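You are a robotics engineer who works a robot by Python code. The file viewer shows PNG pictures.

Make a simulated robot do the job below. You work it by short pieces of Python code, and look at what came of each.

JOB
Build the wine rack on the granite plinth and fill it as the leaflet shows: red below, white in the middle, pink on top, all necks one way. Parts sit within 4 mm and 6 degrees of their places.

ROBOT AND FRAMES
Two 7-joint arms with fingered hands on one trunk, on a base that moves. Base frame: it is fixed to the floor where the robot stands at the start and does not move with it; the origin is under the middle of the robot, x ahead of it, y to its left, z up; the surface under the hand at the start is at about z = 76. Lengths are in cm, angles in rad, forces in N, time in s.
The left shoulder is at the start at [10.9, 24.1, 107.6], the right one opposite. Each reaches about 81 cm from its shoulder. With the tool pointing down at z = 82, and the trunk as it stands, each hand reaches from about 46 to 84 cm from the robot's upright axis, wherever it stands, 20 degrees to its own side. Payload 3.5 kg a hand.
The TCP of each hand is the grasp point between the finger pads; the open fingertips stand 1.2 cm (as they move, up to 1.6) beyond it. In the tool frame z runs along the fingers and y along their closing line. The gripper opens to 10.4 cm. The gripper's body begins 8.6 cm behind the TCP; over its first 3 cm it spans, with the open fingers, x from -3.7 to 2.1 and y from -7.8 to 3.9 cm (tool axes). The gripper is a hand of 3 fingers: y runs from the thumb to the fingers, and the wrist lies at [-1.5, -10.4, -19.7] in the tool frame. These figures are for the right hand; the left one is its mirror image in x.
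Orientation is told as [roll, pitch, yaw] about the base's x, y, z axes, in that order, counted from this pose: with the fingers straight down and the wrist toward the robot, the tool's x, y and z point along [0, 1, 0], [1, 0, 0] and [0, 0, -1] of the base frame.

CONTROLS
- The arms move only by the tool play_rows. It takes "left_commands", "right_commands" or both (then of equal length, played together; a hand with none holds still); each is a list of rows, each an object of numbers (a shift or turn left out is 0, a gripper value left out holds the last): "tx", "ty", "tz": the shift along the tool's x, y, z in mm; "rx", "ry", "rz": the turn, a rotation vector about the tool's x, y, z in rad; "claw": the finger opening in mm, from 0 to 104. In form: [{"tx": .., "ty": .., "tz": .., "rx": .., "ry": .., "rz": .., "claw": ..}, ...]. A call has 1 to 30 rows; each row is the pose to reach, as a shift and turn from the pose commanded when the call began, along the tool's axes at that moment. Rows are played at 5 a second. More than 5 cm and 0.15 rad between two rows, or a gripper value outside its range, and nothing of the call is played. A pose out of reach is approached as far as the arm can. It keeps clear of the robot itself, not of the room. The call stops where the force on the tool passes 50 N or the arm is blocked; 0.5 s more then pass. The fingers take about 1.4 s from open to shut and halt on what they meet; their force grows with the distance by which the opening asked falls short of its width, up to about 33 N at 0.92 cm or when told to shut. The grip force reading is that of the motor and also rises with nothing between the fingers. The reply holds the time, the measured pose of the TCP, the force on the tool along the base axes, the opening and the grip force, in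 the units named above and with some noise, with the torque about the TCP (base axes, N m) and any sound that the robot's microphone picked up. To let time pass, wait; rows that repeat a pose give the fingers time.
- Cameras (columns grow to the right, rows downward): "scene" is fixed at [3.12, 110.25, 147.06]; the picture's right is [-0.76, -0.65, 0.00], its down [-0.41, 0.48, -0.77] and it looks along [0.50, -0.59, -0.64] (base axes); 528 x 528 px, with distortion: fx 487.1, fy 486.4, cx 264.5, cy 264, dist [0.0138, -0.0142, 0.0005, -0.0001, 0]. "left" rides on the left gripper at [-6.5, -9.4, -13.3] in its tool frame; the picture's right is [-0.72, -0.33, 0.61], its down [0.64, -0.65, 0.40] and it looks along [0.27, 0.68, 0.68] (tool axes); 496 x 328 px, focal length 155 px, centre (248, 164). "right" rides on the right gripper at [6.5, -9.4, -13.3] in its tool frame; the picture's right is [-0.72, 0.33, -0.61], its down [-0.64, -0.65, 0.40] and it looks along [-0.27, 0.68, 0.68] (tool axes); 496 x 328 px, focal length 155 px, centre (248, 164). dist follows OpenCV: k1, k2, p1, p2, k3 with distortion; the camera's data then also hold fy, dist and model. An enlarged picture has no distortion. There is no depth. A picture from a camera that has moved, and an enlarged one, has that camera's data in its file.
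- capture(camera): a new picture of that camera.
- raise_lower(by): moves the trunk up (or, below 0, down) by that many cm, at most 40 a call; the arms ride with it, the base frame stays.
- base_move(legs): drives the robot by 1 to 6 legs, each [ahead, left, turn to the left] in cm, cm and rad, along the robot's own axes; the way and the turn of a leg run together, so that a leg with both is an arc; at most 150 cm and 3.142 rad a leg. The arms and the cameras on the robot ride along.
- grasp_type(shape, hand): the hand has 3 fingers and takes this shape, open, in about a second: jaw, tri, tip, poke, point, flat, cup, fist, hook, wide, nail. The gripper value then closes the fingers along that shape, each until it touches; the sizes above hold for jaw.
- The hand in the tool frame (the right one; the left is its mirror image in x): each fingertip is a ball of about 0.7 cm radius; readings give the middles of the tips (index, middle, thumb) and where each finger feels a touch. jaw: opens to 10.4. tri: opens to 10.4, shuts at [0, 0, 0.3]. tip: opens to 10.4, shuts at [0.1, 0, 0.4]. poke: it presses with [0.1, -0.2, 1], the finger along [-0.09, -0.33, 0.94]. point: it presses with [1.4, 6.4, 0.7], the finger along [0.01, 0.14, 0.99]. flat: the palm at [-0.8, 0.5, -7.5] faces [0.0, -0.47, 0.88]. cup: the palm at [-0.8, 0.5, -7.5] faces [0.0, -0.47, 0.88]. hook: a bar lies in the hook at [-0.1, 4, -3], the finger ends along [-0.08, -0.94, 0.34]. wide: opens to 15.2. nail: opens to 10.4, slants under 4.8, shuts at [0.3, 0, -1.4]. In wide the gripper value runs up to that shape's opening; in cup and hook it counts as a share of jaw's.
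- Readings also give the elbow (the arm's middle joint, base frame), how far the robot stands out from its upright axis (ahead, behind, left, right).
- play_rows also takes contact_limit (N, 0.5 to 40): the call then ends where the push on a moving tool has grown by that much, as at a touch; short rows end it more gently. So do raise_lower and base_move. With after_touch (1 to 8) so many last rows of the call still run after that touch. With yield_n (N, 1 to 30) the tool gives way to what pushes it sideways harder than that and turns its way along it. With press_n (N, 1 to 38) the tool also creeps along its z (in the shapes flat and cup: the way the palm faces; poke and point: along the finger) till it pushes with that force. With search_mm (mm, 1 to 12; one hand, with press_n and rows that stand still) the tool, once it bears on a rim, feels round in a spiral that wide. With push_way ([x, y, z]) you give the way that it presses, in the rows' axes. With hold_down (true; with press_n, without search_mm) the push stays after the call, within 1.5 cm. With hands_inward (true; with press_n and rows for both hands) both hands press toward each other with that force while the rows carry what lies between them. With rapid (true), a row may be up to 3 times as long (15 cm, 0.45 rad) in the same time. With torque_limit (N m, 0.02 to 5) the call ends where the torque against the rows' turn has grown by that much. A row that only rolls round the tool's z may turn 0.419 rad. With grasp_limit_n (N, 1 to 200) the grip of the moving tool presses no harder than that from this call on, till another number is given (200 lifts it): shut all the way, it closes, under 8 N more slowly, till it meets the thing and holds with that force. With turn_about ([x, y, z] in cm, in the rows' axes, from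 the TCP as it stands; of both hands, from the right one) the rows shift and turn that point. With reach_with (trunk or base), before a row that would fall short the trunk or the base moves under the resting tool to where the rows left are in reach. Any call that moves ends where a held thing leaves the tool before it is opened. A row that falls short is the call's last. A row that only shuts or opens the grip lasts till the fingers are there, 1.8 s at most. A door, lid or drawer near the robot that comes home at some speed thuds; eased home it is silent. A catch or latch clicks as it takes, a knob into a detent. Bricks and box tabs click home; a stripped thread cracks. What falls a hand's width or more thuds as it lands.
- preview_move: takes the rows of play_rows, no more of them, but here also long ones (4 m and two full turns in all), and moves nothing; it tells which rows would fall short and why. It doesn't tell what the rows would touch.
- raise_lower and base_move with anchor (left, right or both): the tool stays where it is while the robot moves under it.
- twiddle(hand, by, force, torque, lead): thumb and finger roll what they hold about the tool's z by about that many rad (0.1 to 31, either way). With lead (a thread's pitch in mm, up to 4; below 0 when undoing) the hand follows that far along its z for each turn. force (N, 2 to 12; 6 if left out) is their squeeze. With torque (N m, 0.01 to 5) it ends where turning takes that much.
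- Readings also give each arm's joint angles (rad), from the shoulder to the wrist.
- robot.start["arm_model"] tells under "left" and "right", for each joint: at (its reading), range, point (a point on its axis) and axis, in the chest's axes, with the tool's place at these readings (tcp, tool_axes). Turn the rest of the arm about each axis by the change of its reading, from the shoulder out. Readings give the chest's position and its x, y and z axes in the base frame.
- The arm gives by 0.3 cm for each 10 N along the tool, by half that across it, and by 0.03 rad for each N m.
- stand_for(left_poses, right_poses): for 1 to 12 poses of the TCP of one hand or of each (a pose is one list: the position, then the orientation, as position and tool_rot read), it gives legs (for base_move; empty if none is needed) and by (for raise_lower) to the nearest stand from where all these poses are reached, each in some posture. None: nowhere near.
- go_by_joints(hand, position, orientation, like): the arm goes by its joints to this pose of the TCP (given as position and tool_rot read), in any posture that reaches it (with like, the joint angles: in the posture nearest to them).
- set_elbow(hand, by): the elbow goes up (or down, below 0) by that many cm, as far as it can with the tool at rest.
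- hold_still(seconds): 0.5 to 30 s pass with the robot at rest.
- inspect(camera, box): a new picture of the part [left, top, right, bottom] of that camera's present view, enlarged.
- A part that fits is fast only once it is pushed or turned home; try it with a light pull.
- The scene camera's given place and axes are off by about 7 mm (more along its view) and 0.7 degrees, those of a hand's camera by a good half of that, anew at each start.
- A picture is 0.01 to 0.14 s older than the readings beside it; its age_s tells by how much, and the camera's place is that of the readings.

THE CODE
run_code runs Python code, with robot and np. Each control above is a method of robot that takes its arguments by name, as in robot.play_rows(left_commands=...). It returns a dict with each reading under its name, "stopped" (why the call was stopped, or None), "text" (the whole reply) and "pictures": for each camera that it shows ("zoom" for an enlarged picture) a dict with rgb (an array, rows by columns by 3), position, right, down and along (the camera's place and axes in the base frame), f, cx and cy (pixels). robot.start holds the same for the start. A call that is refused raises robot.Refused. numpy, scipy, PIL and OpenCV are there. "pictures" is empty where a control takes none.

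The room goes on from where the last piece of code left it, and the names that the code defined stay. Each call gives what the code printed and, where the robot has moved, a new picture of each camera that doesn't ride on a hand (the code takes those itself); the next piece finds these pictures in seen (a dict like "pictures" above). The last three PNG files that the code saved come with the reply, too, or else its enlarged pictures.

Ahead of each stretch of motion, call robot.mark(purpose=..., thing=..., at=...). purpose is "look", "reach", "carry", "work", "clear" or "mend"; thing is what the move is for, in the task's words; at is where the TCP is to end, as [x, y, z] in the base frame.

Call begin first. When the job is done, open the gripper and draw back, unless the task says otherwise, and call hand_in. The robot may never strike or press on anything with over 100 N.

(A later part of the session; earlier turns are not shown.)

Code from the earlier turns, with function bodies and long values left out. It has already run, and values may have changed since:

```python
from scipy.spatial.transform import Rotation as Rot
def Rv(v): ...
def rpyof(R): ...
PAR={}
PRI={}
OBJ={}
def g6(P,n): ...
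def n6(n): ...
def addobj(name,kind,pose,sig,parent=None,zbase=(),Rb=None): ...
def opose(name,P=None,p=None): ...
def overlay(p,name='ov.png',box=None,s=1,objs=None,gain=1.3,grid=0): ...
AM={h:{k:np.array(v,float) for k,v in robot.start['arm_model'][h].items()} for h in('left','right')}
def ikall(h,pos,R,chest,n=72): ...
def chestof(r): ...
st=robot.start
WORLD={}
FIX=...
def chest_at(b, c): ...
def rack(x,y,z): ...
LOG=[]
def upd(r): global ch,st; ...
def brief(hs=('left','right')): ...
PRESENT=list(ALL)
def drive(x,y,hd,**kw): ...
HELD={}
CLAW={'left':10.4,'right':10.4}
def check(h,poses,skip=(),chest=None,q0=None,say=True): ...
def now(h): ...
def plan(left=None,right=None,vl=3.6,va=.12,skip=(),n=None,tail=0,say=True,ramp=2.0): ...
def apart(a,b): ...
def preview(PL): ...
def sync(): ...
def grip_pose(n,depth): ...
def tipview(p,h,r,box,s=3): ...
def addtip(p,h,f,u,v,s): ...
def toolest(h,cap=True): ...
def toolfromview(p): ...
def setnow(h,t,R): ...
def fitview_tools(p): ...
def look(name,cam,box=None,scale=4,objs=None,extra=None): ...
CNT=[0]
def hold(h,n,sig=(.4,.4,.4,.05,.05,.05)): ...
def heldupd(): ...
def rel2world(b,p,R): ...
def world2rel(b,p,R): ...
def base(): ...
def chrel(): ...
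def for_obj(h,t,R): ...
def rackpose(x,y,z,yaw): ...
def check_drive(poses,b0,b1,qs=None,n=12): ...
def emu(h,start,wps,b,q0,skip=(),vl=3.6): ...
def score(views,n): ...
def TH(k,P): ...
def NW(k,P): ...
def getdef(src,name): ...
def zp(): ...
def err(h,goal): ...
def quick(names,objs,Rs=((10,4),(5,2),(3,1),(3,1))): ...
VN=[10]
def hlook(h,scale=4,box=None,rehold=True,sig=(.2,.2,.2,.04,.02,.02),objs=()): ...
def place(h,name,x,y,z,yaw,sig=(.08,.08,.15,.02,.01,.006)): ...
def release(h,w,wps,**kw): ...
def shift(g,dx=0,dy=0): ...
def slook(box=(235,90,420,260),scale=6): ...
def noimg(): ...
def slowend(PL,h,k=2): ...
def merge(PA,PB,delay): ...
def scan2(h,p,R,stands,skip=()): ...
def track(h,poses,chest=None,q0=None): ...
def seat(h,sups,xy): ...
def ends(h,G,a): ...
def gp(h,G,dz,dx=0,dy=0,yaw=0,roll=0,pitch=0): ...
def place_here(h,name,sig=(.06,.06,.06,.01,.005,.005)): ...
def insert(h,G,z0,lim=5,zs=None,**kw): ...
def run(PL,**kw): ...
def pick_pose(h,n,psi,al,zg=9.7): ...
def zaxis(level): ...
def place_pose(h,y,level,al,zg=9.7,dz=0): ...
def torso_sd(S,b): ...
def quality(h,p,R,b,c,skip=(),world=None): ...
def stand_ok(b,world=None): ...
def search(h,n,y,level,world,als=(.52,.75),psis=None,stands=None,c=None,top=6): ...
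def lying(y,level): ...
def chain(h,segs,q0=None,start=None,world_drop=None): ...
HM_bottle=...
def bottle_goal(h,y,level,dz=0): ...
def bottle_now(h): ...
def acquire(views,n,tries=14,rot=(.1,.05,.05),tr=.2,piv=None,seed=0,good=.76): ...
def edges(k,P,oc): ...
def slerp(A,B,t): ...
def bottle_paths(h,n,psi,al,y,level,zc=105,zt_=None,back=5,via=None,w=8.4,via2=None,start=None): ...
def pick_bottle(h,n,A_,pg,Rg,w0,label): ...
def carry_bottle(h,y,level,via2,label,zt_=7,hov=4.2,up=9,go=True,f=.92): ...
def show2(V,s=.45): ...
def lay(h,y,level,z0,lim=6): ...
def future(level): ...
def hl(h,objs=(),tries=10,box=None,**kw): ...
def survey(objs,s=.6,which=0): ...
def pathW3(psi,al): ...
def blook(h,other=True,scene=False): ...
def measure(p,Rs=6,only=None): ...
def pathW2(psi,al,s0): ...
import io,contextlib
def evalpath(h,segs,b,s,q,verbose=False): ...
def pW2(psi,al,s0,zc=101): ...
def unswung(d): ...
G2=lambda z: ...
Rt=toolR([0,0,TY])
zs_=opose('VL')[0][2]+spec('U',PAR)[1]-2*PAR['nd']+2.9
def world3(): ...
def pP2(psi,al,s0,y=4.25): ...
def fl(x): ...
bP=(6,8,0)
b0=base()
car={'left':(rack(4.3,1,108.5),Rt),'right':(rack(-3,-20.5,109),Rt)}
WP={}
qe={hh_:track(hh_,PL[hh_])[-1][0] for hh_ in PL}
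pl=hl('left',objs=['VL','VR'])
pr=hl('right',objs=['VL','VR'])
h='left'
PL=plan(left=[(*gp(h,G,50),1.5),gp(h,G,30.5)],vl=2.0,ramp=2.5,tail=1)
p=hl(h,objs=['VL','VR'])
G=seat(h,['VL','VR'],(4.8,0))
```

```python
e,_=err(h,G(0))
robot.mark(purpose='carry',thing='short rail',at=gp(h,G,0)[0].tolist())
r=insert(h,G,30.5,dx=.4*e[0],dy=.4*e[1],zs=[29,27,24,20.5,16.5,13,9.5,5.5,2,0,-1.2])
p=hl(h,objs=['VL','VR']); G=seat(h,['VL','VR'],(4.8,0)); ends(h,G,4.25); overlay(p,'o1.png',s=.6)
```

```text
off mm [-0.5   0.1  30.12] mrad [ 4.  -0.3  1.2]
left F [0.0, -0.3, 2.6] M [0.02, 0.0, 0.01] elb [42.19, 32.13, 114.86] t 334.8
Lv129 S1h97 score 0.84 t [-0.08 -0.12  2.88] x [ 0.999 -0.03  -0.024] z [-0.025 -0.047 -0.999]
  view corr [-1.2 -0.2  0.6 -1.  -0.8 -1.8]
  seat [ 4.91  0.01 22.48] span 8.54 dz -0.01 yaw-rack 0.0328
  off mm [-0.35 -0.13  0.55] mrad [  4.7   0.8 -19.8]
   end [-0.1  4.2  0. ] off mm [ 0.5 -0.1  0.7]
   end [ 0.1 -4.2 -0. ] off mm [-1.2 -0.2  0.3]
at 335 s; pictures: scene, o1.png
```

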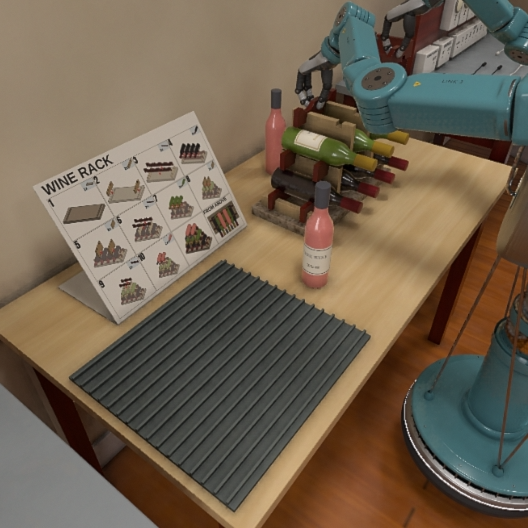

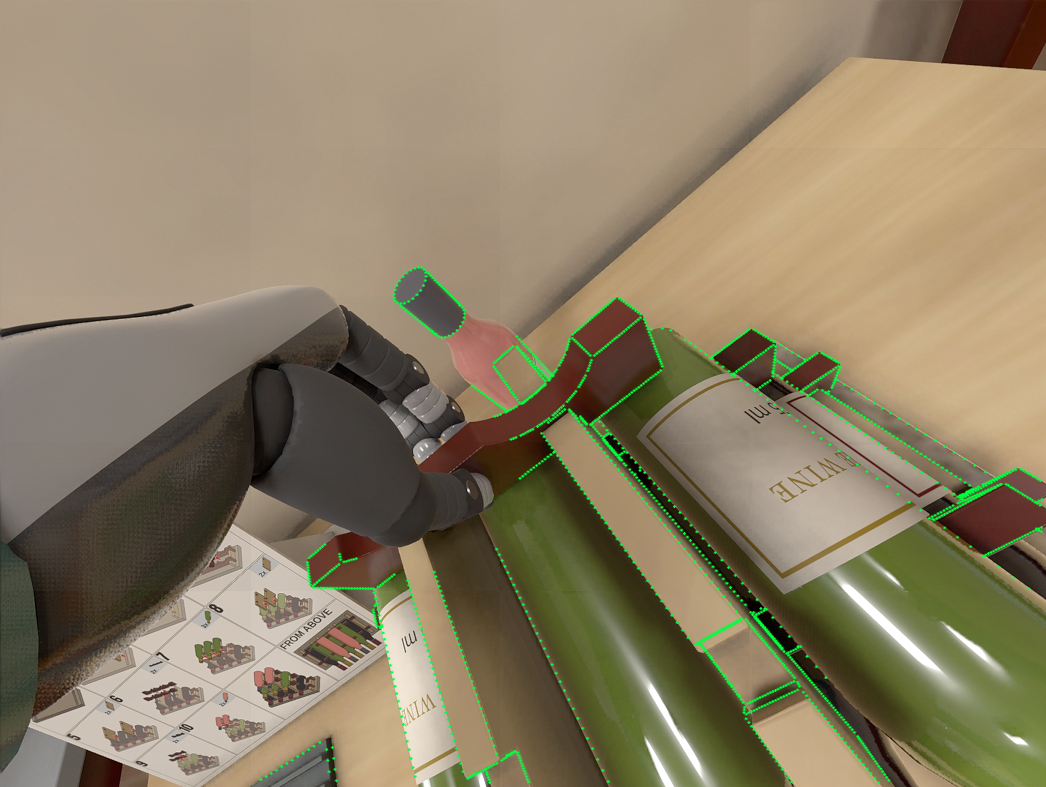

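```python
place_here('left','SB',sig=(.06,.06,.06,.01,.005,.015))
for x,val in zip(n6('VR'),[.09,-4.3,13.97,.003,.003,.007]): PAR[x]=val
for x,val in zip(n6('VL'),[-.03,4.23,14.,-.003,.003,.007]): PAR[x]=val
sync()
pr=hl('right',objs=['VL','VR','SB']); print(g6(PAR,'VL'),g6(PAR,'VR'),g6(PAR,'SB')); overlay(pr,'o1.png',s=.6)
h='left'; t0,R0_=now(h)[:2]
pg,Rg=pick_pose(h,'P2',np.radians(-108),.45); hh=Rg[:,2]*[1,1,0]; hh/=np.linalg.norm(hh); top=pg-hh*10; top[2]=102
A_=[(t0+[0,0,7],R0_,3,4),(np.array([60,39,110]),slerp(R0_,Rg,.5),6,10),(top,slerp(R0_,Rg,.92),8.2,8),(pg-hh*3+[0,0,3.5],Rg,8.2,3),(pg,Rg,8.2)]
PA=release(h,3.,A_,vl=3.8,va=.125,ramp=2.5,tail=1)
print([round(check(h,[x],say=False)[0]['fingers'].get('P2',(99,))[0],1) for x in PA[h]])
h='right'; G=seat(h,['VL','VR'],(-4.8,0)); ends(h,G,4.25)
PB=plan(right=[(*gp(h,G,70),4),gp(h,G,30.5)],vl=2.6,ramp=2.5,tail=1)
PL=merge(PA,PB,8); preview(PL)
```

```text
placed SB [ 4.87 -0.   21.33]
Rv130 S2h98 score 0.86 t [-0.21  0.03  2.89] x [1.    0.008 0.001] z [ 0.001  0.02  -1.   ]
  view corr [-0.9 -1.4  0.7 -0.3  1.  -0.3]
[-0.03  4.23 14.   -0.    0.    0.01] [ 0.05 -4.27 13.98 -0.    0.    0.01] [ 4.88  0.01 21.35 -0.   -0.    0.01]
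left 22 rows | fingers SB 0.6@0 P2 1.1@20 VL 2.0@0 | hand P2 3.5@20 SB 6.8@0 VL 8.8@0 | arm tray 10.7@20 P2 10.8@4 table 12.0@20
   unreachable [] min margin 0.46 end q [ 0.19  0.93 -0.16  1.18  2.26 -1.3  -0.5 ] elbow [ 17.46  54.67 102.49]
   hands apart 8.0
[34.5, 34.8, 35.5, 34.1, 30.8, 27.3, 24.0, 20.8, 17.8, 15.0, 12.4, 9.9, 7.8, 6.3, 6.1, 6.4, 6.3, 4.4, 2.4, 1.4, 1.2, 1.1, 1.1]
  seat [-4.77 -0.04 22.52] span 8.52 dz -0.02 yaw-rack 0.0088
  off mm [   7.32 -228.55   86.39] mrad [ -5.9  20.  -36.7]
   end [-0.   4.2  0. ] off mm [   8.9 -228.5   86.1]
   end [ 0.  -4.2 -0. ] off mm [   5.8 -228.6   86.6]
right 13 rows | fingers VL 3.5@11 VR 3.5@11 B6 5.6@11 | hand VR 10.9@11 VL 11.0@11 SB 11.1@11 | held VL 0.6@11 VR 0.6@11 B7 3.6@11 | arm VR 18.4@11 B7 19.0@11 VL 19.8@11
   unreachable [] min margin 0.27 end q [ 1.47  0.06 -1.21  1.49  0.68 -1.62  1.12] elbow [ 41.24 -17.11 115.03]
   hands apart -3.1
   merged 23 rows; apart 7.2@0
   preview: ['every row is in reach']
at 335 s; pictures: scene, o1.png
```

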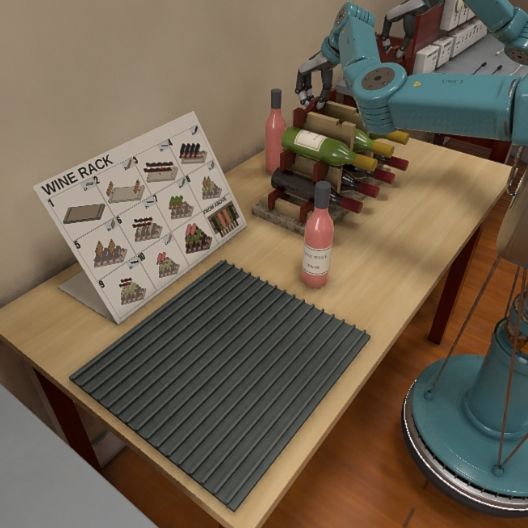

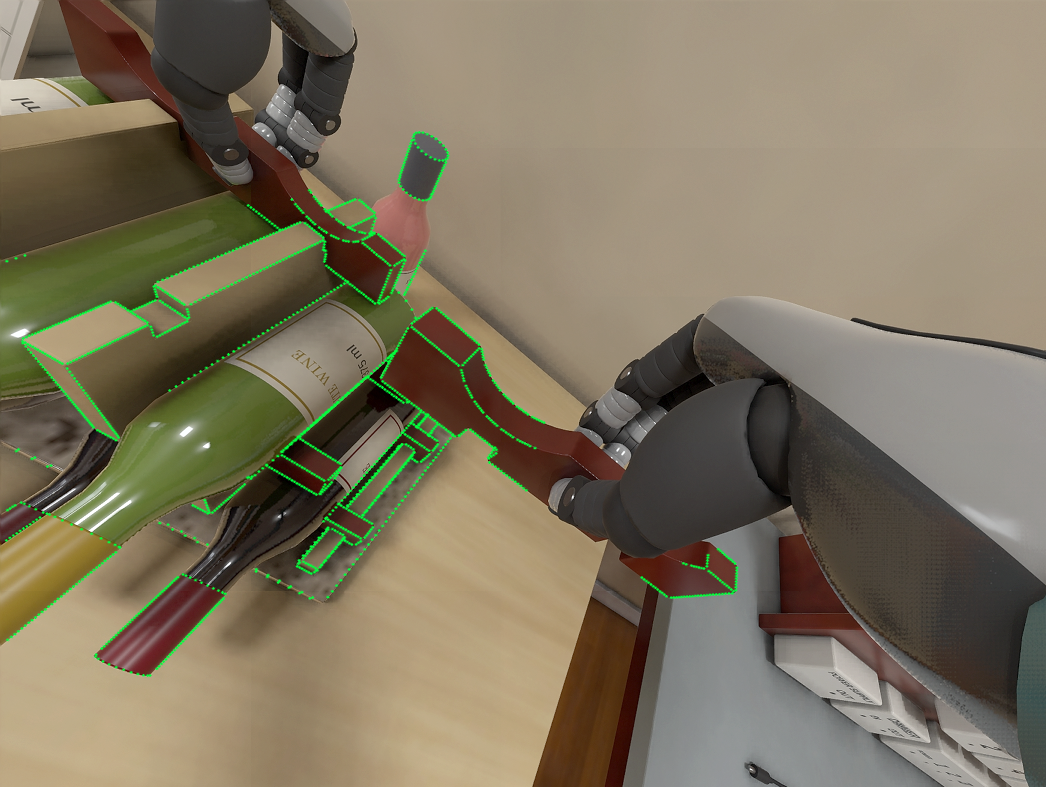

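```python
h='left'
pg,Rg=pick_pose(h,'P2',np.radians(-108),.45,zg=9.35); top=pg-hh*10; top[2]=102
A_=[(t0+[0,0,7],R0_,3,4),(np.array([60,39,110]),slerp(R0_,Rg,.5),6,10),(top,slerp(R0_,Rg,.92),8.2,8),(pg-hh*3.5+[0,0,3.5],Rg,8.4,3),(pg,Rg,8.4)]
PA=release(h,3.,A_,vl=3.8,va=.125,ramp=2.5,tail=1,say=False); pgL,RgL=pg,Rg
PL=merge(PA,PB,8); h='right'
robot.mark(purpose='carry',thing='short rail',at=gp(h,G,0)[0].tolist())
run(PL); brief()
p=hl(h,objs=['VL','VR']); G=seat(h,['VL','VR'],(-4.8,0)); ends(h,G,4.25)
pl=hl('left',objs=['P2']); print(opose('P2')[0],now('left')[0]); show2([p,pl])
```

```text
merged 23 rows; apart 7.2@0
t 340.8 stopped None base [5.33, 7.14, -0.027] chest [10.0, 6.89, 121.16] pitch 0.124
left [46.93, 41.38, 85.15] [-1.117, -0.003, -0.313] F [-0.5, -0.4, -0.4] M [-0.01, 0.02, -0.02] w 8.44 0.0 q [ 0.22  0.93 -0.22  1.15  2.29 -1.29 -0.54] elb [17.75, 54.73, 102.6]
right [61.26, 10.48, 103.16] [0.004, -0.02, 0.083] F [-0.9, 0.0, -1.1] M [0.0, 0.05, -0.02] w 1.03 16.1 q [ 1.43  0.05 -1.18  1.48  0.64 -1.63  1.09] elb [41.03, -16.89, 114.58]
Rv131 S2h99 score 0.84 t [-0.12  0.02  2.88] x [ 1.     0.002 -0.004] z [-0.004  0.015 -1.   ]
  view corr [-0.2 -0.5  0.2 -0.3 -0.7 -0.9]
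  seat [-4.76 -0.03 22.51] span 8.56 dz 0.01 yaw-rack 0.0091
  off mm [-0.24  1.72 29.56] mrad [ 6.9 -3.9  7.4]
   end [-0.   4.2  0. ] off mm [-0.6  1.7 29.9]
   end [ 0.  -4.2 -0. ] off mm [ 0.1  1.7 29.3]
  view corr [ 0.8 -1.1 -0.1 -0.9  1.7 -1. ]
[47.06 41.39 76.1 ] [47.13 41.26 85.15]
at 341 s; pictures: scene, o1.png
```

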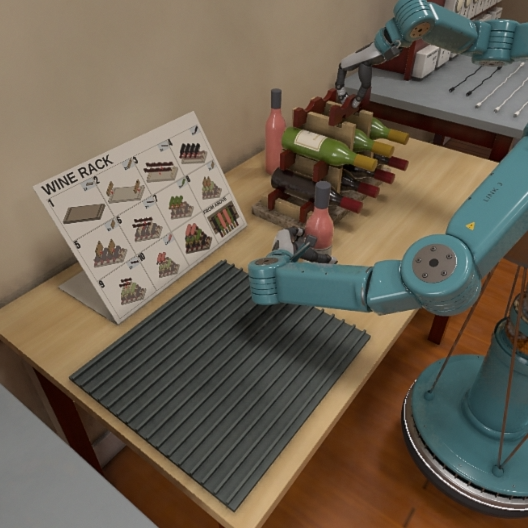

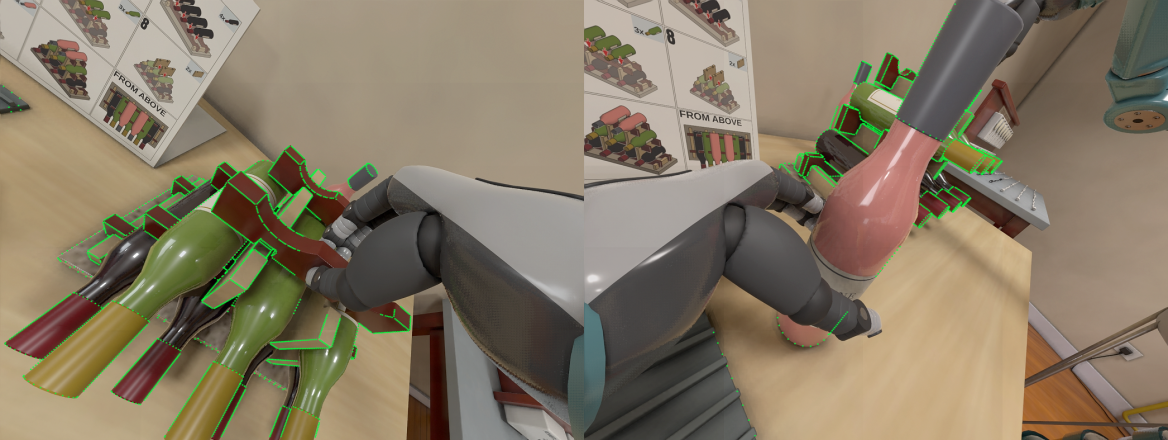

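```python
e,_=err(h,G(0))
robot.mark(purpose='carry',thing='short rail',at=gp(h,G,0)[0].tolist())
r=insert(h,G,30.5,dx=.3*e[0],dy=.25*e[1],zs=[29,27,24,20.5,16.5,13,9.5,5.5,2,0,-1.2])
p=hl(h,objs=['VL','VR']); G=seat(h,['VL','VR'],(-4.8,0)); ends(h,G,4.25); overlay(p,'o1.png',s=.6)
```

```text
off mm [-0.24  1.72 29.56] mrad [ 6.9 -3.9  7.4]
right F [0.3, 0.8, 2.0] M [-0.02, 0.0, -0.01] elb [40.34, -16.94, 112.67] t 343.4
Rv133 S2h100 score 0.88 t [-0.12  0.02  2.86] x [1.    0.005 0.002] z [ 0.002  0.013 -1.   ]
  view corr [-0.3 -1.4  0.1 -1.8  0.8 -0.7]
  seat [-4.77 -0.07 22.5 ] span 8.52 dz 0.01 yaw-rack 0.0093
  off mm [ 0.47 -0.21  0.6 ] mrad [-5.  -1.4 -4.9]
   end [-0.   4.2  0. ] off mm [ 0.7 -0.2  0.4]
   end [ 0.  -4.2 -0. ] off mm [ 0.3 -0.2  0.8]
at 343 s; pictures: scene, o1.png
```

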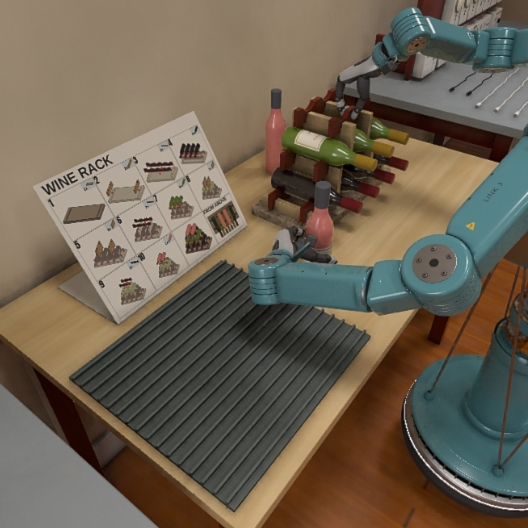

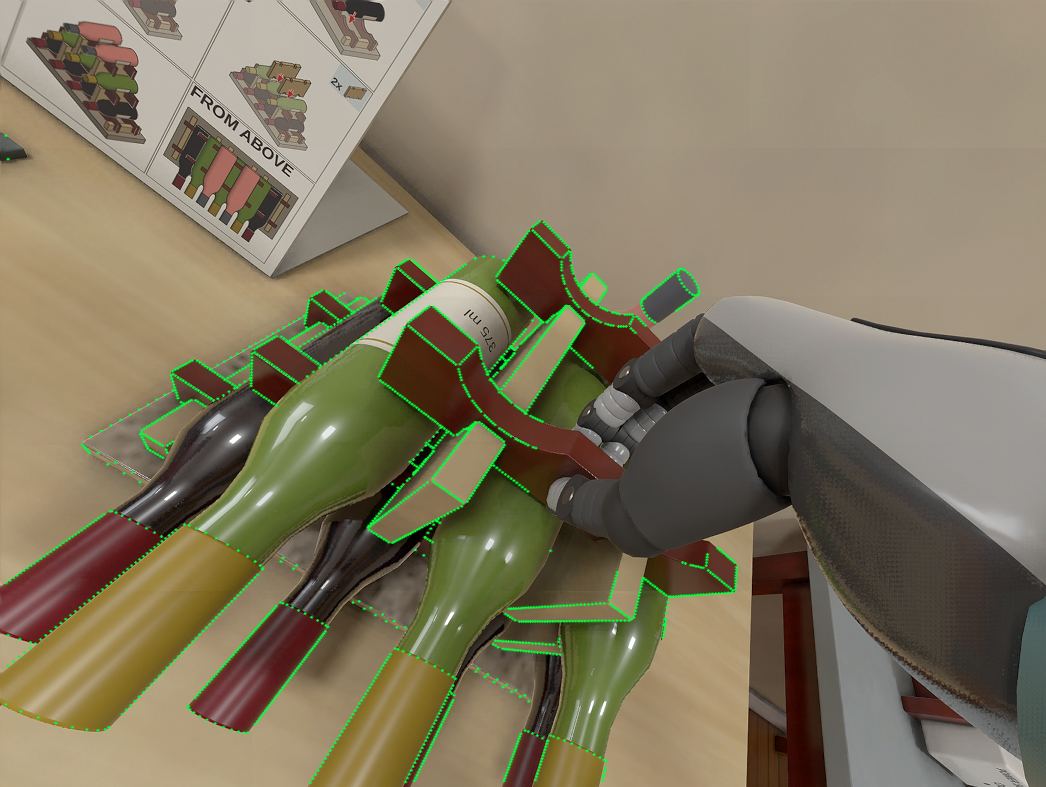

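```python
place_here('right','SF',sig=(.06,.06,.06,.01,.005,.012)); HM=HM_bottle
W0=dict(WORLD); H0=dict(HELD); h='right'
def pP1(psi,al,s0,zg=9.35):
    pg,Rg=pick_pose(h,'P1',np.radians(psi),al,zg=zg); hh=Rg[:,2]*[1,1,0]; hh/=np.linalg.norm(hh); t0,R0_=s0[:2]; top=pg-hh*9; top[2]=100
    A_=[(top,Rg,8.2,8),(pg-hh*3.5+[0,0,3.5],Rg,8.4,3),(pg,Rg,8.4)]
    pp,Rp=place_pose(h,-4.25,3,al+.05,zg=zg); B_=[(pg+[0,-1,25],Rg,0,6),(np.array([75,4.5,116]),slerp(Rg,Rp,.6),0,8),(pp+[0,0,9],slerp(Rg,Rp,.95),0,4),(pp,Rp,0)]
    return A_,B_,pg,Rg
try:
    WORLD.pop('P2'); WORLD['B8']=lying(4.25,3)
    for b in [(11,-6,.7),(12,-6,.5),(12,0,.5),(12,0,.7),(12,-10,.6),(12,4,.5),(12,-4,.35)]:
        for psi in (100,110,120):
            pg,Rg=pick_pose(h,'P1',np.radians(psi),.5); s=(np.array([80,-8,113.]),Rg,7.)
            c=chest_at(b,chrel()); Q,E,mg=ikall(h,s[0],s[1],c,360); ok=(Q[:,5]<0)&(mg>.1) if len(Q) else []
            if not np.any(ok): print(b,psi,'start no'); continue
            q=Q[ok][np.argmax(mg[ok])]
            A_,B_,pg,Rg=pP1(psi,.5,s)
            o,_,_=evalpath(h,[(A_,['P1'],None),(B_,['SB','SF'],'P1')],b,s,q)
            print(b,psi); [print('     ',fl(x)) for x in o]
finally:
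    WORLD.clear();WORLD.update(W0);HELD.clear();HELD.update(H0)
```

```text
placed SF [-4.72 -0.09 21.35]
(11, -6, 0.7) 100
      {'n': 12, 'dq': 0.5, 'torso': 22.4, 'mg': 0.8, 'q6': 0.5, 'elb': 100, 'fingers': 'wall 3.9', 'hand': 'B7 1.5', 'arm': 'MB 3.6'}
      {'n': 26, 'dq': 0.19, 'torso': 20.0, 'mg': 0.21, 'q6': 0.51, 'elb': 101, 'fingers': 'B8 0.7', 'hand': 'B7 2.3', 'arm': 'MB 3.9', 'held': 'VR 0.2'}
(11, -6, 0.7) 110
      {'n': 12, 'dq': 0.13, 'torso': 22.4, 'mg': 0.51, 'q6': 0.85, 'elb': 103, 'fingers': 'wall 2.2', 'hand': 'P1 3.3', 'arm': 'MB 5.4'}
      {'n': 25, 'dq': 0.18, 'torso': 20.0, 'mg': 0.21, 'q6': 0.81, 'elb': 102, 'fingers': 'B8 0.7', 'hand': 'B7 4.2', 'arm': 'MB 6.0', 'held': 'VR 0.2'}
(11, -6, 0.7) 120
      {'unreach': 6}
(12, -6, 0.5) 100
      {'n': 12, 'dq': 0.14, 'torso': 20.5, 'mg': 0.53, 'q6': 0.4, 'elb': 104, 'fingers': 'wall 3.9', 'hand': 'B7 1.5', 'arm': 'MB 3.6'}
      {'n': 26, 'dq': 0.22, 'torso': 19.7, 'mg': 0.37, 'q6': 0.28, 'elb': 104, 'fingers': 'B8 0.7', 'hand': 'B7 2.3', 'arm': 'MB 3.9', 'held': 'VR 0.2'}
(12, -6, 0.5) 110
      {'unreach': 4}
(12, -6, 0.5) 120
      {'unreach': 8}
(12, 0, 0.5) 100
      {'n': 12, 'dq': 0.1, 'torso': 20.6, 'mg': 0.71, 'q6': 0.62, 'elb': 101, 'fingers': 'wall 3.9', 'hand': 'B7 1.5', 'arm': 'MB 3.6'}
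      {'n': 26, 'dq': 0.19, 'torso': 19.2, 'mg': 0.24, 'q6': 0.59, 'elb': 101, 'fingers': 'B8 0.7', 'hand': 'B7 2.3', 'arm': 'MB 3.9', 'held': 'VR 0.2'}
(12, 0, 0.5) 110
      {'unreach': 3}
(12, 0, 0.5) 120
      {'unreach': 8}
(12, 0, 0.7) 100
      {'n': 12, 'dq': 0.23, 'torso': 23.7, 'mg': 0.81, 'q6': 0.58, 'elb': 100, 'fingers': 'wall 3.9', 'hand': 'B7 1.5', 'arm': 'MB 3.6'}
      {'n': 26, 'dq': 0.16, 'torso': 19.0, 'mg': 0.07, 'q6': 0.55, 'elb': 100, 'fingers': 'B8 0.7', 'hand': 'B7 2.3', 'arm': 'MB 3.9', 'held': 'VR 0.2'}
(12, 0, 0.7) 110
      {'n': 12, 'dq': 0.19, 'torso': 23.6, 'mg': 0.74, 'q6': 0.87, 'elb': 101, 'fingers': 'wall 2.2', 'hand': 'P1 3.3', 'arm': 'MB 5.4'}
      {'n': 25, 'dq': 0.14, 'torso': 19.0, 'mg': 0.07, 'q6': 0.83, 'elb': 101, 'fingers': 'B8 0.7', 'hand': 'B7 4.2', 'arm': 'MB 5.9', 'held': 'VR 0.2'}
(12, 0, 0.7) 120
      {'unreach': 5}
(12, -10, 0.6) 100
      {'n': 12, 'dq': 0.12, 'torso': 22.3, 'mg': 0.47, 'q6': 0.23, 'elb': 104, 'fingers': 'wall 3.9', 'hand': 'B7 1.5', 'arm': 'MB 3.6'}
      {'n': 26, 'dq': 0.22, 'torso': 20.1, 'mg': 0.33, 'q6': 0.06, 'elb': 105, 'fingers': 'B8 0.7', 'hand': 'B7 2.3', 'arm': 'MB 3.9', 'held': 'VR 0.2'}
(12, -10, 0.6) 110
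      {'unreach': 2}
(12, -10, 0.6) 120
      {'unreach': 7}
(12, 4, 0.5) 100
      {'n': 12, 'dq': 0.09, 'torso': 20.8, 'mg': 0.76, 'q6': 0.73, 'elb': 100, 'fingers': 'wall 3.9', 'hand': 'B7 1.5', 'arm': 'MB 3.6'}
      {'n': 26, 'dq': 0.16, 'torso': 19.2, 'mg': 0.18, 'q6': 0.72, 'elb': 101, 'fingers': 'B8 0.7', 'hand': 'B7 2.3', 'arm': 'MB 3.9', 'held': 'VR 0.2'}
(12, 4, 0.5) 110
      {'unreach': 2}
(12, 4, 0.5) 120
      {'unreach': 8}
(12, -4, 0.35) 100
      {'unreach': 3}
(12, -4, 0.35) 110
      {'unreach': 7}
(12, -4, 0.35) 120
      {'unreach': 9}
at 343 s; pictures: none, as the robot has not moved
```

```python
def pP1(psi,al,s0,zg=9.35,w=7.8):
    pg,Rg=pick_pose(h,'P1',np.radians(psi),al,zg=zg); hh=Rg[:,2]*[1,1,0]; hh/=np.linalg.norm(hh); t0,R0_=s0[:2]; top=pg-hh*7+[-.7,0,0]; top[2]=101
    A_=[(top,Rg,w,8),(pg-hh*3+[0,0,4],Rg,w,3),(pg,Rg,w)]
    pp,Rp=place_pose(h,-4.25,3,al+.05,zg=zg); B_=[(pg+[0,-1,25],Rg,0,6),(np.array([75,4.5,116]),slerp(Rg,Rp,.6),0,8),(pp+[0,0,9],slerp(Rg,Rp,.95),0,4),(pp,Rp,0)]
    return A_,B_,pg,Rg
try:
    WORLD.pop('P2'); WORLD['B8']=lying(4.25,3)
    for b in [(12,-3,.55),(12,-4,.62)]:
      for al in (.5,.6,.7):
        for psi in (98,103,107):
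            pg,Rg=pick_pose(h,'P1',np.radians(psi),al); s=(np.array([80,-8,113.]),Rg,7.)
            c=chest_at(b,chrel()); Q,E,mg=ikall(h,s[0],s[1],c,360); ok=(Q[:,5]<0)&(mg>.1) if len(Q) else []
            if not np.any(ok): print(b,psi,'start no'); continue
            q=Q[ok][np.argmax(mg[ok]+.02*E[ok][:,2])]
            A_,B_,pg,Rg=pP1(psi,al,s)
            o,_,_=evalpath(h,[(A_,['P1'],None),(B_,['SB','SF'],'P1')],b,s,q)
            print(b,al,psi,fl(o[0]),'| mg',o[-1].get('mg'),'q6',o[-1].get('q6'))
finally:
    WORLD.clear();WORLD.update(W0);HELD.clear();HELD.update(H0)
print(FIX if len(str(FIX))<1500 else list(FIX))
```

```text
(12, -3, 0.55) 0.5 98 {'n': 11, 'dq': 0.16, 'torso': 21.6, 'mg': 0.82, 'q6': 0.44, 'elb': 101, 'fingers': 'wall 4.7', 'hand': 'B7 1.1', 'arm': 'MB 3.0'} | mg 0.25 q6 0.42
(12, -3, 0.55) 0.5 103 {'n': 12, 'dq': 0.13, 'torso': 20.8, 'mg': 0.66, 'q6': 0.65, 'elb': 102, 'fingers': 'wall 4.1', 'hand': 'B7 2.1', 'arm': 'MB 4.5'} | mg 0.25 q6 0.62
(12, -3, 0.55) 0.5 107 {'n': 12, 'dq': 0.14, 'torso': 21.0, 'mg': 0.45, 'q6': 0.79, 'elb': 103, 'fingers': 'wall 3.6', 'hand': 'B7 2.9', 'arm': 'MB 4.9'} | mg 0.25 q6 0.75
(12, -3, 0.55) 0.6 98 {'n': 11, 'dq': 1.94, 'torso': 21.9, 'mg': -0.0, 'q6': 0.18, 'elb': 102, 'fingers': 'wall 4.7', 'hand': 'B7 1.0', 'arm': 'MB 2.7'} | mg 0.19 q6 0.47
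(12, -3, 0.55) 0.6 103 {'n': 12, 'dq': 0.11, 'torso': 22.6, 'mg': 0.76, 'q6': 0.53, 'elb': 103, 'fingers': 'wall 4.1', 'hand': 'B7 1.8', 'arm': 'MB 4.1'} | mg 0.19 q6 0.51
(12, -3, 0.55) 0.6 107 {'n': 12, 'dq': 0.11, 'torso': 21.6, 'mg': 0.62, 'q6': 0.7, 'elb': 103, 'fingers': 'wall 3.6', 'hand': 'B7 2.5', 'arm': 'MB 5.1'} | mg 0.19 q6 0.69
(12, -3, 0.55) 0.7 98 {'n': 11, 'dq': 1.93, 'torso': 22.3, 'mg': 0.03, 'q6': 0.12, 'elb': 102, 'fingers': 'wall 4.7', 'hand': 'B7 1.2', 'arm': 'MB 2.7'} | mg 0.14 q6 0.53
(12, -3, 0.55) 0.7 103 {'n': 12, 'dq': 0.11, 'torso': 25.9, 'mg': 0.54, 'q6': 0.29, 'elb': 108, 'fingers': 'wall 4.2', 'hand': 'B7 1.8', 'arm': 'MB 4.0'} | mg 0.14 q6 0.21
(12, -3, 0.55) 0.7 107 {'n': 12, 'dq': 0.09, 'torso': 23.3, 'mg': 0.73, 'q6': 0.58, 'elb': 105, 'fingers': 'wall 3.6', 'hand': 'B7 2.3', 'arm': 'MB 5.1'} | mg 0.14 q6 0.57
(12, -4, 0.62) 0.5 98 {'n': 11, 'dq': 1.81, 'torso': 21.7, 'mg': -0.0, 'q6': 0.24, 'elb': 100, 'fingers': 'wall 4.7', 'hand': 'B7 1.1', 'arm': 'MB 3.0'} | mg -0.0 q6 0.47
(12, -4, 0.62) 0.5 103 {'n': 12, 'dq': 0.22, 'torso': 21.6, 'mg': 0.78, 'q6': 0.62, 'elb': 101, 'fingers': 'wall 4.1', 'hand': 'B7 2.1', 'arm': 'MB 4.5'} | mg 0.21 q6 0.6
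(12, -4, 0.62) 0.5 107 {'n': 12, 'dq': 0.12, 'torso': 21.4, 'mg': 0.64, 'q6': 0.76, 'elb': 102, 'fingers': 'wall 3.6', 'hand': 'B7 2.9', 'arm': 'MB 5.2'} | mg 0.21 q6 0.73
(12, -4, 0.62) 0.6 98 {'n': 11, 'dq': 0.22, 'torso': 24.0, 'mg': 0.76, 'q6': 0.38, 'elb': 102, 'fingers': 'wall 4.7', 'hand': 'B7 1.0', 'arm': 'MB 2.7'} | mg 0.15 q6 0.38
(12, -4, 0.62) 0.6 103 {'n': 12, 'dq': 1.71, 'torso': 22.0, 'mg': 0.13, 'q6': 0.31, 'elb': 101, 'fingers': 'wall 4.1', 'hand': 'B7 1.8', 'arm': 'MB 4.1'} | mg 0.15 q6 0.6
(12, -4, 0.62) 0.6 107 {'n': 12, 'dq': 0.13, 'torso': 22.3, 'mg': 0.76, 'q6': 0.69, 'elb': 102, 'fingers': 'wall 3.6', 'hand': 'B7 2.5', 'arm': 'MB 5.2'} | mg 0.15 q6 0.68
(12, -4, 0.62) 0.7 98 {'n': 11, 'dq': 1.93, 'torso': 24.7, 'mg': -0.0, 'q6': 0.09, 'elb': 103, 'fingers': 'wall 4.7', 'hand': 'B7 1.2', 'arm': 'MB 2.7'} | mg 0.1 q6 0.44
(12, -4, 0.62) 0.7 103 {'n': 12, 'dq': 1.9, 'torso': 23.5, 'mg': 0.02, 'q6': 0.25, 'elb': 102, 'fingers': 'wall 4.2', 'hand': 'B7 1.8', 'arm': 'MB 4.0'} | mg 0.1 q6 0.57
(12, -4, 0.62) 0.7 107 {'n': 12, 'dq': 0.11, 'torso': 23.5, 'mg': 0.85, 'q6': 0.62, 'elb': 103, 'fingers': 'wall 3.6', 'hand': 'B7 2.3', 'arm': 'MB 5.1'} | mg 0.1 q6 0.62
{'table': (array([60.2, 27.6, 74.2]), array([34.2, 65.5,  2. ]), array([[ 1.  , -0.06,  0.  ],
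       [ 0.06,  1.  ,  0.  ],
       [-0.  ,  0.  ,  1.  ]])), 'wall': (array([104.5,  27.6, 100. ]), array([  9, 200, 200]), array([[ 1.  , -0.06,  0.  ],
       [ 0.06,  1.  ,  0.  ],
       [-0.  ,  0.  ,  1.  ]])), 'leaflet': (array([77.7 , 57.7 , 89.65]), array([15.3, 21.5,  0.4]), array([[ 0.48, -0.06, -0.88],
       [ 0.04,  1.  , -0.05],
       [ 0.88, -0.01,  0.48]])), 'table2': (array([ 68. , -97.3,  80. ]), array([36. , 50. ,  3.3]), array([[ 1.  , -0.07,  0.  ],
       [ 0.07,  1.  ,  0.  ],
       [-0.  ,  0.  ,  1.  ]])), 'panel': (array([  88, -100,  100]), array([10, 35, 19]), array([[ 1.  , -0.07,  0.  ],
       [ 0.07,  1.  ,  0.  ],
       [-0.  ,  0.  ,  1.  ]])), 'table3': (array([ 55, 148,  80]), array([38. , 50. ,  3.3]), array([[ 1.  , -0.07,  0.  ],
       [ 0.07,  1.  ,  0.  ],
       [-0.  ,  0.  ,  1.  ]]))}
at 343 s; pictures: none, as the robot has not moved
```

```python
bQ=(12,-3,.57); b0=base()
pgL,RgL=pick_pose('left','P2',np.radians(-108),.45,zg=9.35)
t0,R0_=now('right')[:2]
pg,Rg=pick_pose('right','P1',np.radians(107),.5); pk=rel2world(b0,*world2rel(bQ,np.array([78,-7,112.]),Rg)); print(pk[0],rpyof(pk[1]))
CLAW['right']=3.
PB=plan(right=[(t0+[0,0,6],R0_,3.,3),(pk[0],pk[1],7.8)],vl=3.6,va=.125,ramp=2.5); preview(PB)
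qe=track('right',PB['right'])[-1][0]
check_drive({'right':PB['right'][-1]},b0,bQ,qs={'right':qe})
s=(*rel2world(bQ,*world2rel(b0,*PB['right'][-1][:2])),7.8)
W0=dict(WORLD); H0=dict(HELD)
try:
    WORLD.pop('P2'); WORLD['B8']=lying(4.25,3); h='right'
    A_,B_,_,_=pP1(107,.5,s); o,_,_=evalpath('right',[(A_,['P1'],None),(B_,['SB','SF'],'P1')],bQ,s,qe,verbose=True); [print(fl(x)) for x in o]
finally:
    WORLD.clear();WORLD.update(W0);HELD.clear();HELD.update(H0)
```

```text
[ 57.67 -33.27 112.  ] [ 1.07  0.   -0.3 ]
right 16 rows | fingers SF 0.7@0 VR 2.2@0 VL 2.4@0 | hand SF 6.8@0 VR 9.0@0 VL 9.3@0 | arm SF 16.4@0 VR 16.7@0 B7 17.3@0
   unreachable [] min margin 0.34 end q [ 0.37  1.18  0.11  1.67  1.83 -0.94  0.62] elbow [ 16.1  -45.31 110.66]
   hands apart 32.5
   preview: ['every row is in reach']
  drive right wall:12.2 SB:13.7 SF:16.8 ends at [ 78.  -7. 112.]
right 11 rows | fingers wall 3.6@6 VR 5.4@8 UR 5.6@8 | hand B7 2.9@10 P1 3.3@10 SB 4.7@10 | arm MB 4.9@10 B4 6.4@10 B7 7.2@10
   unreachable [] min margin 0.53 end q [ 0.88  0.41 -0.21  0.56  1.71 -0.8  -0.27] elbow [ 54.69 -17.86 102.65]
right 25 rows | fingers B8 0.7@24 VR 3.2@24 VL 4.2@24 | hand B7 3.6@0 SB 4.8@0 MB 5.4@0 | held VR 0.2@24 table 0.7@0 B8 2.7@24 | arm MB 5.5@0 B7 7.3@0 B4 7.4@0
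   unreachable [] min margin 0.23 end q [ 1.02  0.97 -0.79  2.28  0.91 -1.29 -0.14] elbow [ 56.79 -30.95 110.75]
{'n': 11, 'dq': 0.14, 'torso': 20.9, 'mg': 0.53, 'q6': 0.8, 'elb': 102, 'fingers': 'wall 3.6', 'hand': 'B7 2.9', 'arm': 'MB 4.9'}
{'n': 25, 'dq': 0.18, 'torso': 19.1, 'mg': 0.23, 'q6': 0.78, 'elb': 102, 'fingers': 'B8 0.7', 'hand': 'B7 3.6', 'arm': 'MB 5.5', 'held': 'VR 0.2'}
at 343 s; pictures: scene
```

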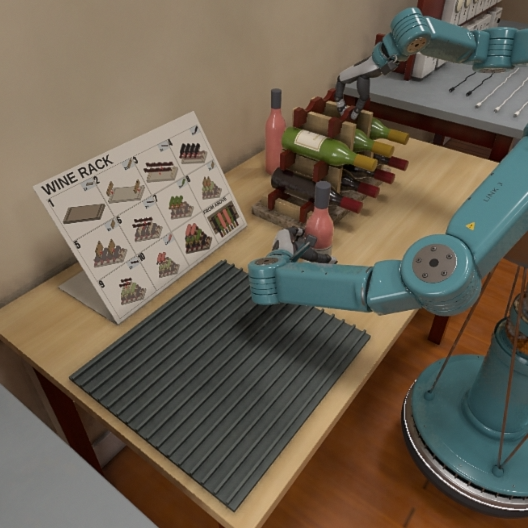

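```python
robot.mark(purpose='reach',thing='pink wine bottle',at=pgL.tolist())
t0,R0_=now('right')[:2]
run({'left':[(pgL,RgL,8.4),(pgL,RgL,0.)],'right':[(t0,R0_,3.),(t0,R0_,3.)]},grasp_limit_n=200); brief(); h='left'
print(st[h+'_fingertips'],st.get(h+'_touch'))
setnow(h,*toolest(h)); hold(h,'P2'); heldupd()
V=blook('left',other=False); show2(V)
t0,R0_=now('right')[:2]
PB=plan(right=[(t0+[0,0,6],R0_,3.,3),(pk[0],pk[1],7.8)],vl=3.6,va=.125,ramp=2.5,say=False)
PA=carry_bottle('left',4.25,3,[(57,28,117,.55)],'pink wine bottle',hov=4.2,zt_=22,up=10,go=False)
PL=merge(PB,PA,0); preview(PL)
```

```text
t 345.5 stopped None base [5.34, 7.14, -0.027] chest [10.01, 6.88, 121.16] pitch 0.124
left [46.86, 41.37, 85.43] [-1.123, 0.001, -0.312] F [1.2, -0.2, 0.0] M [-0.01, -0.04, -0.01] w 5.62 16.3 q [ 0.22  0.94 -0.22  1.15  2.3  -1.29 -0.53] elb [17.75, 54.73, 102.6]
right [61.37, 10.29, 100.19] [-0.001, -0.014, 0.075] F [0.1, 0.9, -0.3] M [0.03, 0.01, -0.03] w 2.98 0.1 q [ 1.38  0.06 -1.2   1.48  0.6  -1.6   1.1 ] elb [40.34, -16.94, 112.67]
[[-0.65, 3.29, 0.39], [1.08, 3.44, 0.43], [0.0, -3.76, 0.3]] [[-0.46, 2.82, 0.27], [1.14, 2.75, 0.56], None]
left P2h101 base [8.36 0.03 3.99] axis [-0.9  -0.   -0.43]
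['Lv134'] P2h102 score [0.63] base [ 8.34 -0.09  3.95] axis [-0.89 -0.04 -0.45]
  bottle base [-17.13  31.93   0.04] axis z 76.14 dir [-0.02  0.04  1.  ] at rails [array([  -5.97, -972.36]), array([  10.61, -546.77])]
left 26 rows | fingers SF 4.6@24 VL 6.8@24 SB 7.0@24 | hand tray 9.6@0 table 10.9@0 SF 11.5@24 | held table 0.4@0 SF 2.8@24 SB 3.6@24 | arm tray 11.3@0 table 12.6@0 SF 19.3@24
   unreachable [] min margin 0.39 end q [ 1.3   0.53 -0.88  1.73  1.14 -1.26 -0.64] elbow [ 38.68  43.58 112.11]
   hands apart -2.1
   preview: ['every row is in reach']
   merged 26 rows; apart 26.9@0
   preview: ['every row is in reach']
at 345 s; pictures: scene, o1.png
```

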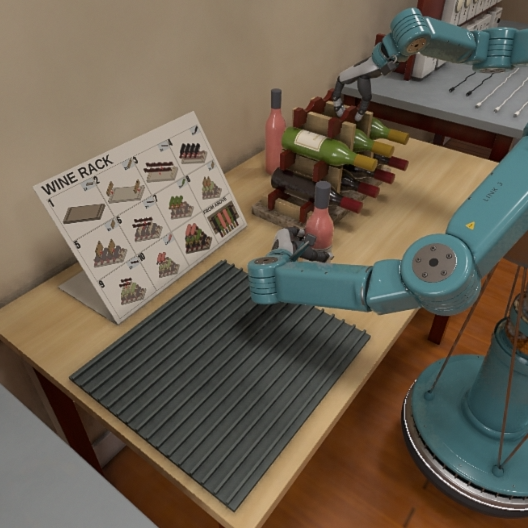

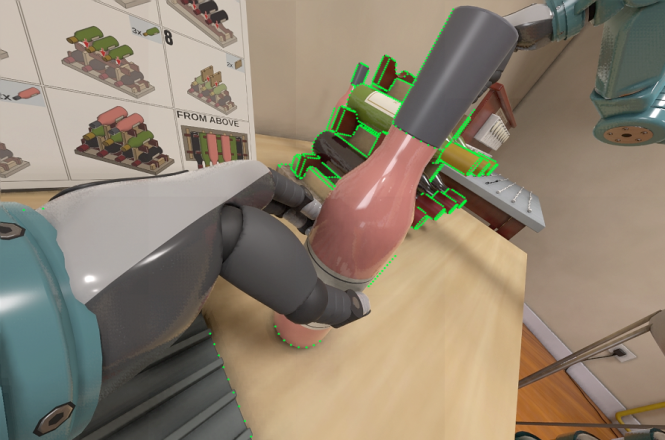

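```python
r=robot.capture(camera='left'); upd(r); brief(['left']); print(r['left_fingertips'],r.get('left_touch')); print(r['text'][:1500])
noimg()
```

```text
Traceback (most recent call last):
  File "code171", line 1, in <module>
    r=robot.capture(camera='left'); upd(r); brief(['left']); print(r['left_fingertips'],r.get('left_touch')); print(r['text'][:1500])
                                    ~~~^^^
  File "code16", line 5, in upd
    st=r; ch=chestof(r); LOG.append({k:v for k,v in r.items() if k not in('pictures','text')}); return r
             ~~~~~~~^^^
KeyError: 'chest position'
at 345 s; pictures: none, as the robot has not moved
```

```python
print(list(r.keys()), r['text'][:600])
st=dict(LOG[-1]); print([k for k in st]); 
pv_=robot.preview_move(left_commands=[{'tx':0}]); print(list(pv_.keys())); print(pv_['text'][:1500])
```

```text
['stopped', 'text', 'taken', 'pictures'] taken
['stopped', 'clock', 'left_position', 'left_tool_rot', 'left_contact_force', 'left_moment', 'left_grip_width', 'left_grip_force', 'left_shape', 'left_fingertips', 'left_touch', 'left_joint angles', 'left_elbow', 'right_position', 'right_tool_rot', 'right_contact_force', 'right_moment', 'right_grip_width', 'right_grip_force', 'right_shape', 'right_fingertips', 'right_joint angles', 'right_elbow', "left joints allow a turn about the tool's z of", "right joints allow a turn about the tool's z of", 'trunk travel left (down, up)', 'robot x, y, heading', 'stands out', 'chest position', 'chest axes']
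['stopped', 'text', 'every row is in reach', 'left fingertips at the last pose, as now bent (base frame)', 'pictures']
every row is in reach
left fingertips at the last pose, as now bent (base frame): [[50.0, 39.8, 85.9], [50.4, 40.4, 84.3], [43.4, 42.3, 85.4]]
at 345 s; pictures: scene
```

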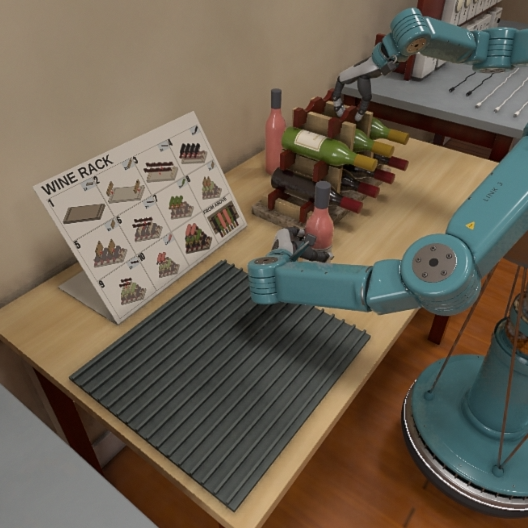

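```python
h='left'; ch=chestof(st)
robot.mark(purpose='reach',thing='pink wine bottle',at=pgL.tolist())
r=upd(robot.play_rows(left_commands=[{'claw':0},{'claw':0}],grasp_limit_n=200)); brief(['left']); print(st[h+'_fingertips'],st.get(h+'_touch'))
V=blook('left',other=False); show2(V)
```

```text
t 346.2 stopped None base [5.33, 7.14, -0.027] chest [9.99, 6.88, 121.16] pitch 0.124
left [46.87, 41.37, 85.36] [-1.122, 0.001, -0.315] F [-0.4, -0.9, 0.1] M [-0.07, -0.05, -0.14] w 4.49 32.9 q [ 0.22  0.94 -0.22  1.15  2.3  -1.29 -0.53] elb [17.75, 54.73, 102.6]
[[-0.43, 3.07, 0.49], [1.2, 3.3, 0.42], [0.01, -3.36, 0.35]] [[-0.44, 2.81, 0.33], [1.24, 2.76, 0.37], [-0.07, -2.98, 0.21]]
['Lv135'] P2h103 score [0.62] base [ 8.35 -0.08  3.86] axis [-0.89 -0.04 -0.46]
  bottle base [-17.14  31.94   0.08] axis z 76.19 dir [-0.03  0.05  1.  ] at rails [array([  -6.51, -792.72]), array([  10.31, -445.89])]
at 346 s; pictures: scene, o1.png
```

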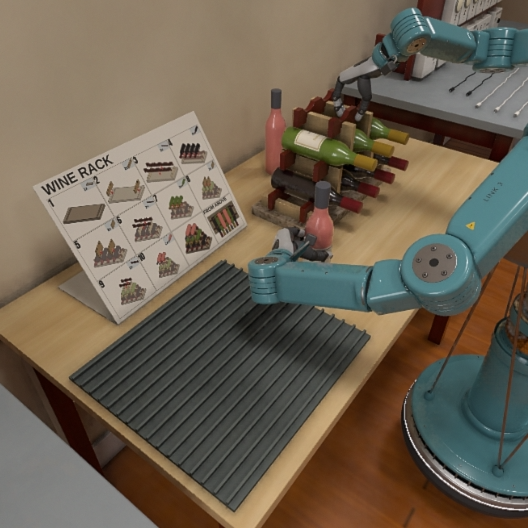

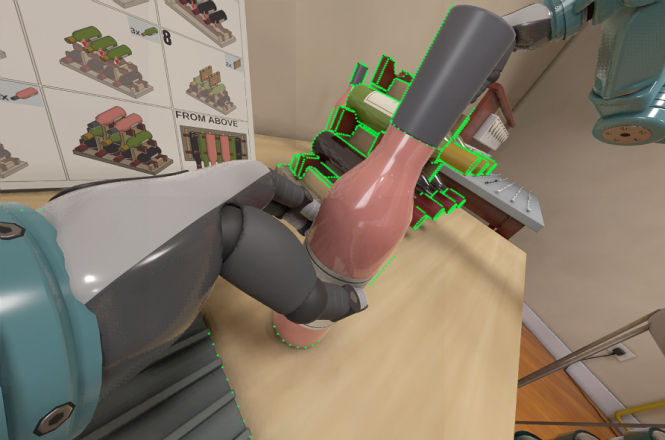

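```python
def sethold(h,tt,RR,sig=(.5,.5,.5,.1,.1,.1)):
    nm=HELD[h][0]; CNT[0]+=1; n2=nm[:2]+'h%d'%CNT[0]
    addobj(n2,'B',[*tt,0,0,0],sig,parent=h,Rb=RR); PRESENT[PRESENT.index(nm)]=n2; HELD[h]=(n2,'B',np.array(tt),RR); sync()
tP,RP=opose('P2'); t_,R_=now(h)[:2]; sethold(h,R_.T@(tP-t_),R_.T@RP); print(HELD[h][2],HELD[h][3][:,2])
t0,R0_=now('right')[:2]
PB=plan(right=[(t0+[0,0,6],R0_,3.,3),(pk[0],pk[1],7.8)],vl=3.6,va=.125,ramp=2.5,say=False)
PA=carry_bottle('left',4.25,3,[(57,28,117,.55)],'pink wine bottle',hov=4.6,zt_=22,up=10.5,go=False)
PL=merge(PB,PA,0)
robot.mark(purpose='carry',thing='pink wine bottle',at=PL['left'][-1][0].tolist())
run(PL); brief(); print(st[h+'_fingertips'],st.get(h+'_touch'))
nm,k,th,Rh=HELD[h]; H1=HELD[h]
def bfit(h,cams,scene_box,rng=np.arange(-.12,.6,.06)):
    """fit the held bottle over a range of swings about the closing line"""
    nm,k,th,Rh=HELD[h]; sg=1 if h=='right' else -1; V=[]
    with contextlib.redirect_stdout(io.StringIO()):
        for c in cams:
            VN[0]+=1; V.append(look(c[0].upper()+'v%d'%VN[0],c,None,3))
        if scene_box: V.append(slook(scene_box,5))
        for v in V:
            if v['cam']!='scene':
                hh=[x for x in v['objs'] if OBJ[x]['parent'] in AM]
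                for x in hh: v['objs'].remove(x)
                quick([v['name']],[],Rs=((8,3),(4,1.5),(3,1))); v['objs']+=hh; v['skip']=[x for x in hh if x!=nm]
        setnow(h,*toolfromview(V[0]))
        for v in V[1:]: v['tools'][h]=now(h)[:2]
        names=[v['name'] for v in V]; res=[]; Rb=OBJ[nm]['Rb']
        for a in rng:
            D=Rv([0,sg*a,0]); e=Rot.from_matrix(D@Rh@Rb.T).as_euler('xyz')
            for x,val in zip(n6(nm),[*(D@th+[0,0,.15]),*e]): PAR[x]=float(val); PRI[x]=(float(val),PRI[x][1])
            acquire(names,nm,tries=4,rot=(.02,.02,.02),tr=.15,good=.74); res.append((score(names,nm),g6(PAR,nm),a))
        b=max(res,key=lambda z:z[0])
        for x,val in zip(n6(nm),b[1]): PAR[x]=float(val); PRI[x]=(float(val),PRI[x][1])
        quick(names,[nm],Rs=((4,1.5),(3,1))); heldupd()
    print([(round(float(r[2]),2),round(float(r[0]),2)) for r in res]); _,k,t,R=HELD[h]
    print('score',[float(round(score([x],nm),2)) for x in names],'base',t,'axis',np.round(R[:,2],3)); bottle_now(h); return V
V=bfit('left',['left','right'],(270,20,420,170)); show2(V)
```

```text
[ 8.44 -0.1   3.87] [-0.9   0.   -0.43]
left 26 rows | fingers SF 5.0@24 VL 7.2@24 SB 7.5@24 | hand tray 9.6@0 table 10.9@0 SF 12.2@24 | held table 0.4@0 SF 3.2@24 SB 4.0@24 | arm tray 11.3@0 table 12.6@0 SF 19.9@24
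   unreachable [] min margin 0.38 end q [ 1.31  0.53 -0.87  1.7   1.21 -1.28 -0.7 ] elbow [ 38.81  43.58 112.58]
   hands apart -1.5
   preview: ['every row is in reach']
   merged 26 rows; apart 26.1@0
t 351.8 stopped None base [5.33, 7.14, -0.027] chest [10.15, 7.04, 121.01] pitch 0.125
left [63.6, 14.6, 107.8] [0.521, 0.001, -1.506] F [-0.7, 0.2, -6.4] M [0.0, 0.03, -0.01] w 4.3 33.2 q [ 1.33  0.54 -0.89  1.7   1.23 -1.27 -0.69] elb [39.26, 44.04, 112.88]
right [57.82, -33.22, 112.19] [1.072, -0.003, -0.305] F [0.4, -1.5, 0.2] M [-0.01, -0.01, 0.01] w 7.85 0.1 q [ 0.35  1.24  0.07  1.67  1.9  -0.87  0.6 ] elb [15.47, -46.13, 112.1]
[[-0.43, 3.07, 0.49], [1.16, 3.22, 0.35], [0.05, -3.49, 0.39]] [[-0.52, 2.66, 0.25], [1.1, 2.78, 0.31], [0.02, -3.0, 0.28]]
[(-0.12, 0.28), (-0.06, 0.3), (0.0, 0.62), (0.06, 0.62), (0.12, 0.62), (0.18, 0.61), (0.24, 0.24), (0.3, 0.17), (0.36, 0.16), (0.42, 0.18), (0.48, 0.15), (0.54, 0.15)]
score [0.59, 0.72, 0.55] base [ 8.35 -0.2   4.32] axis [-0.88  0.   -0.47]
  bottle base [ 7.32  4.32 32.09] axis z 108.19 dir [-1.   -0.   -0.03] at rails [array([ 4.32, 32.03]), array([ 4.3 , 31.79])]
at 352 s; pictures: scene, o1.png
```

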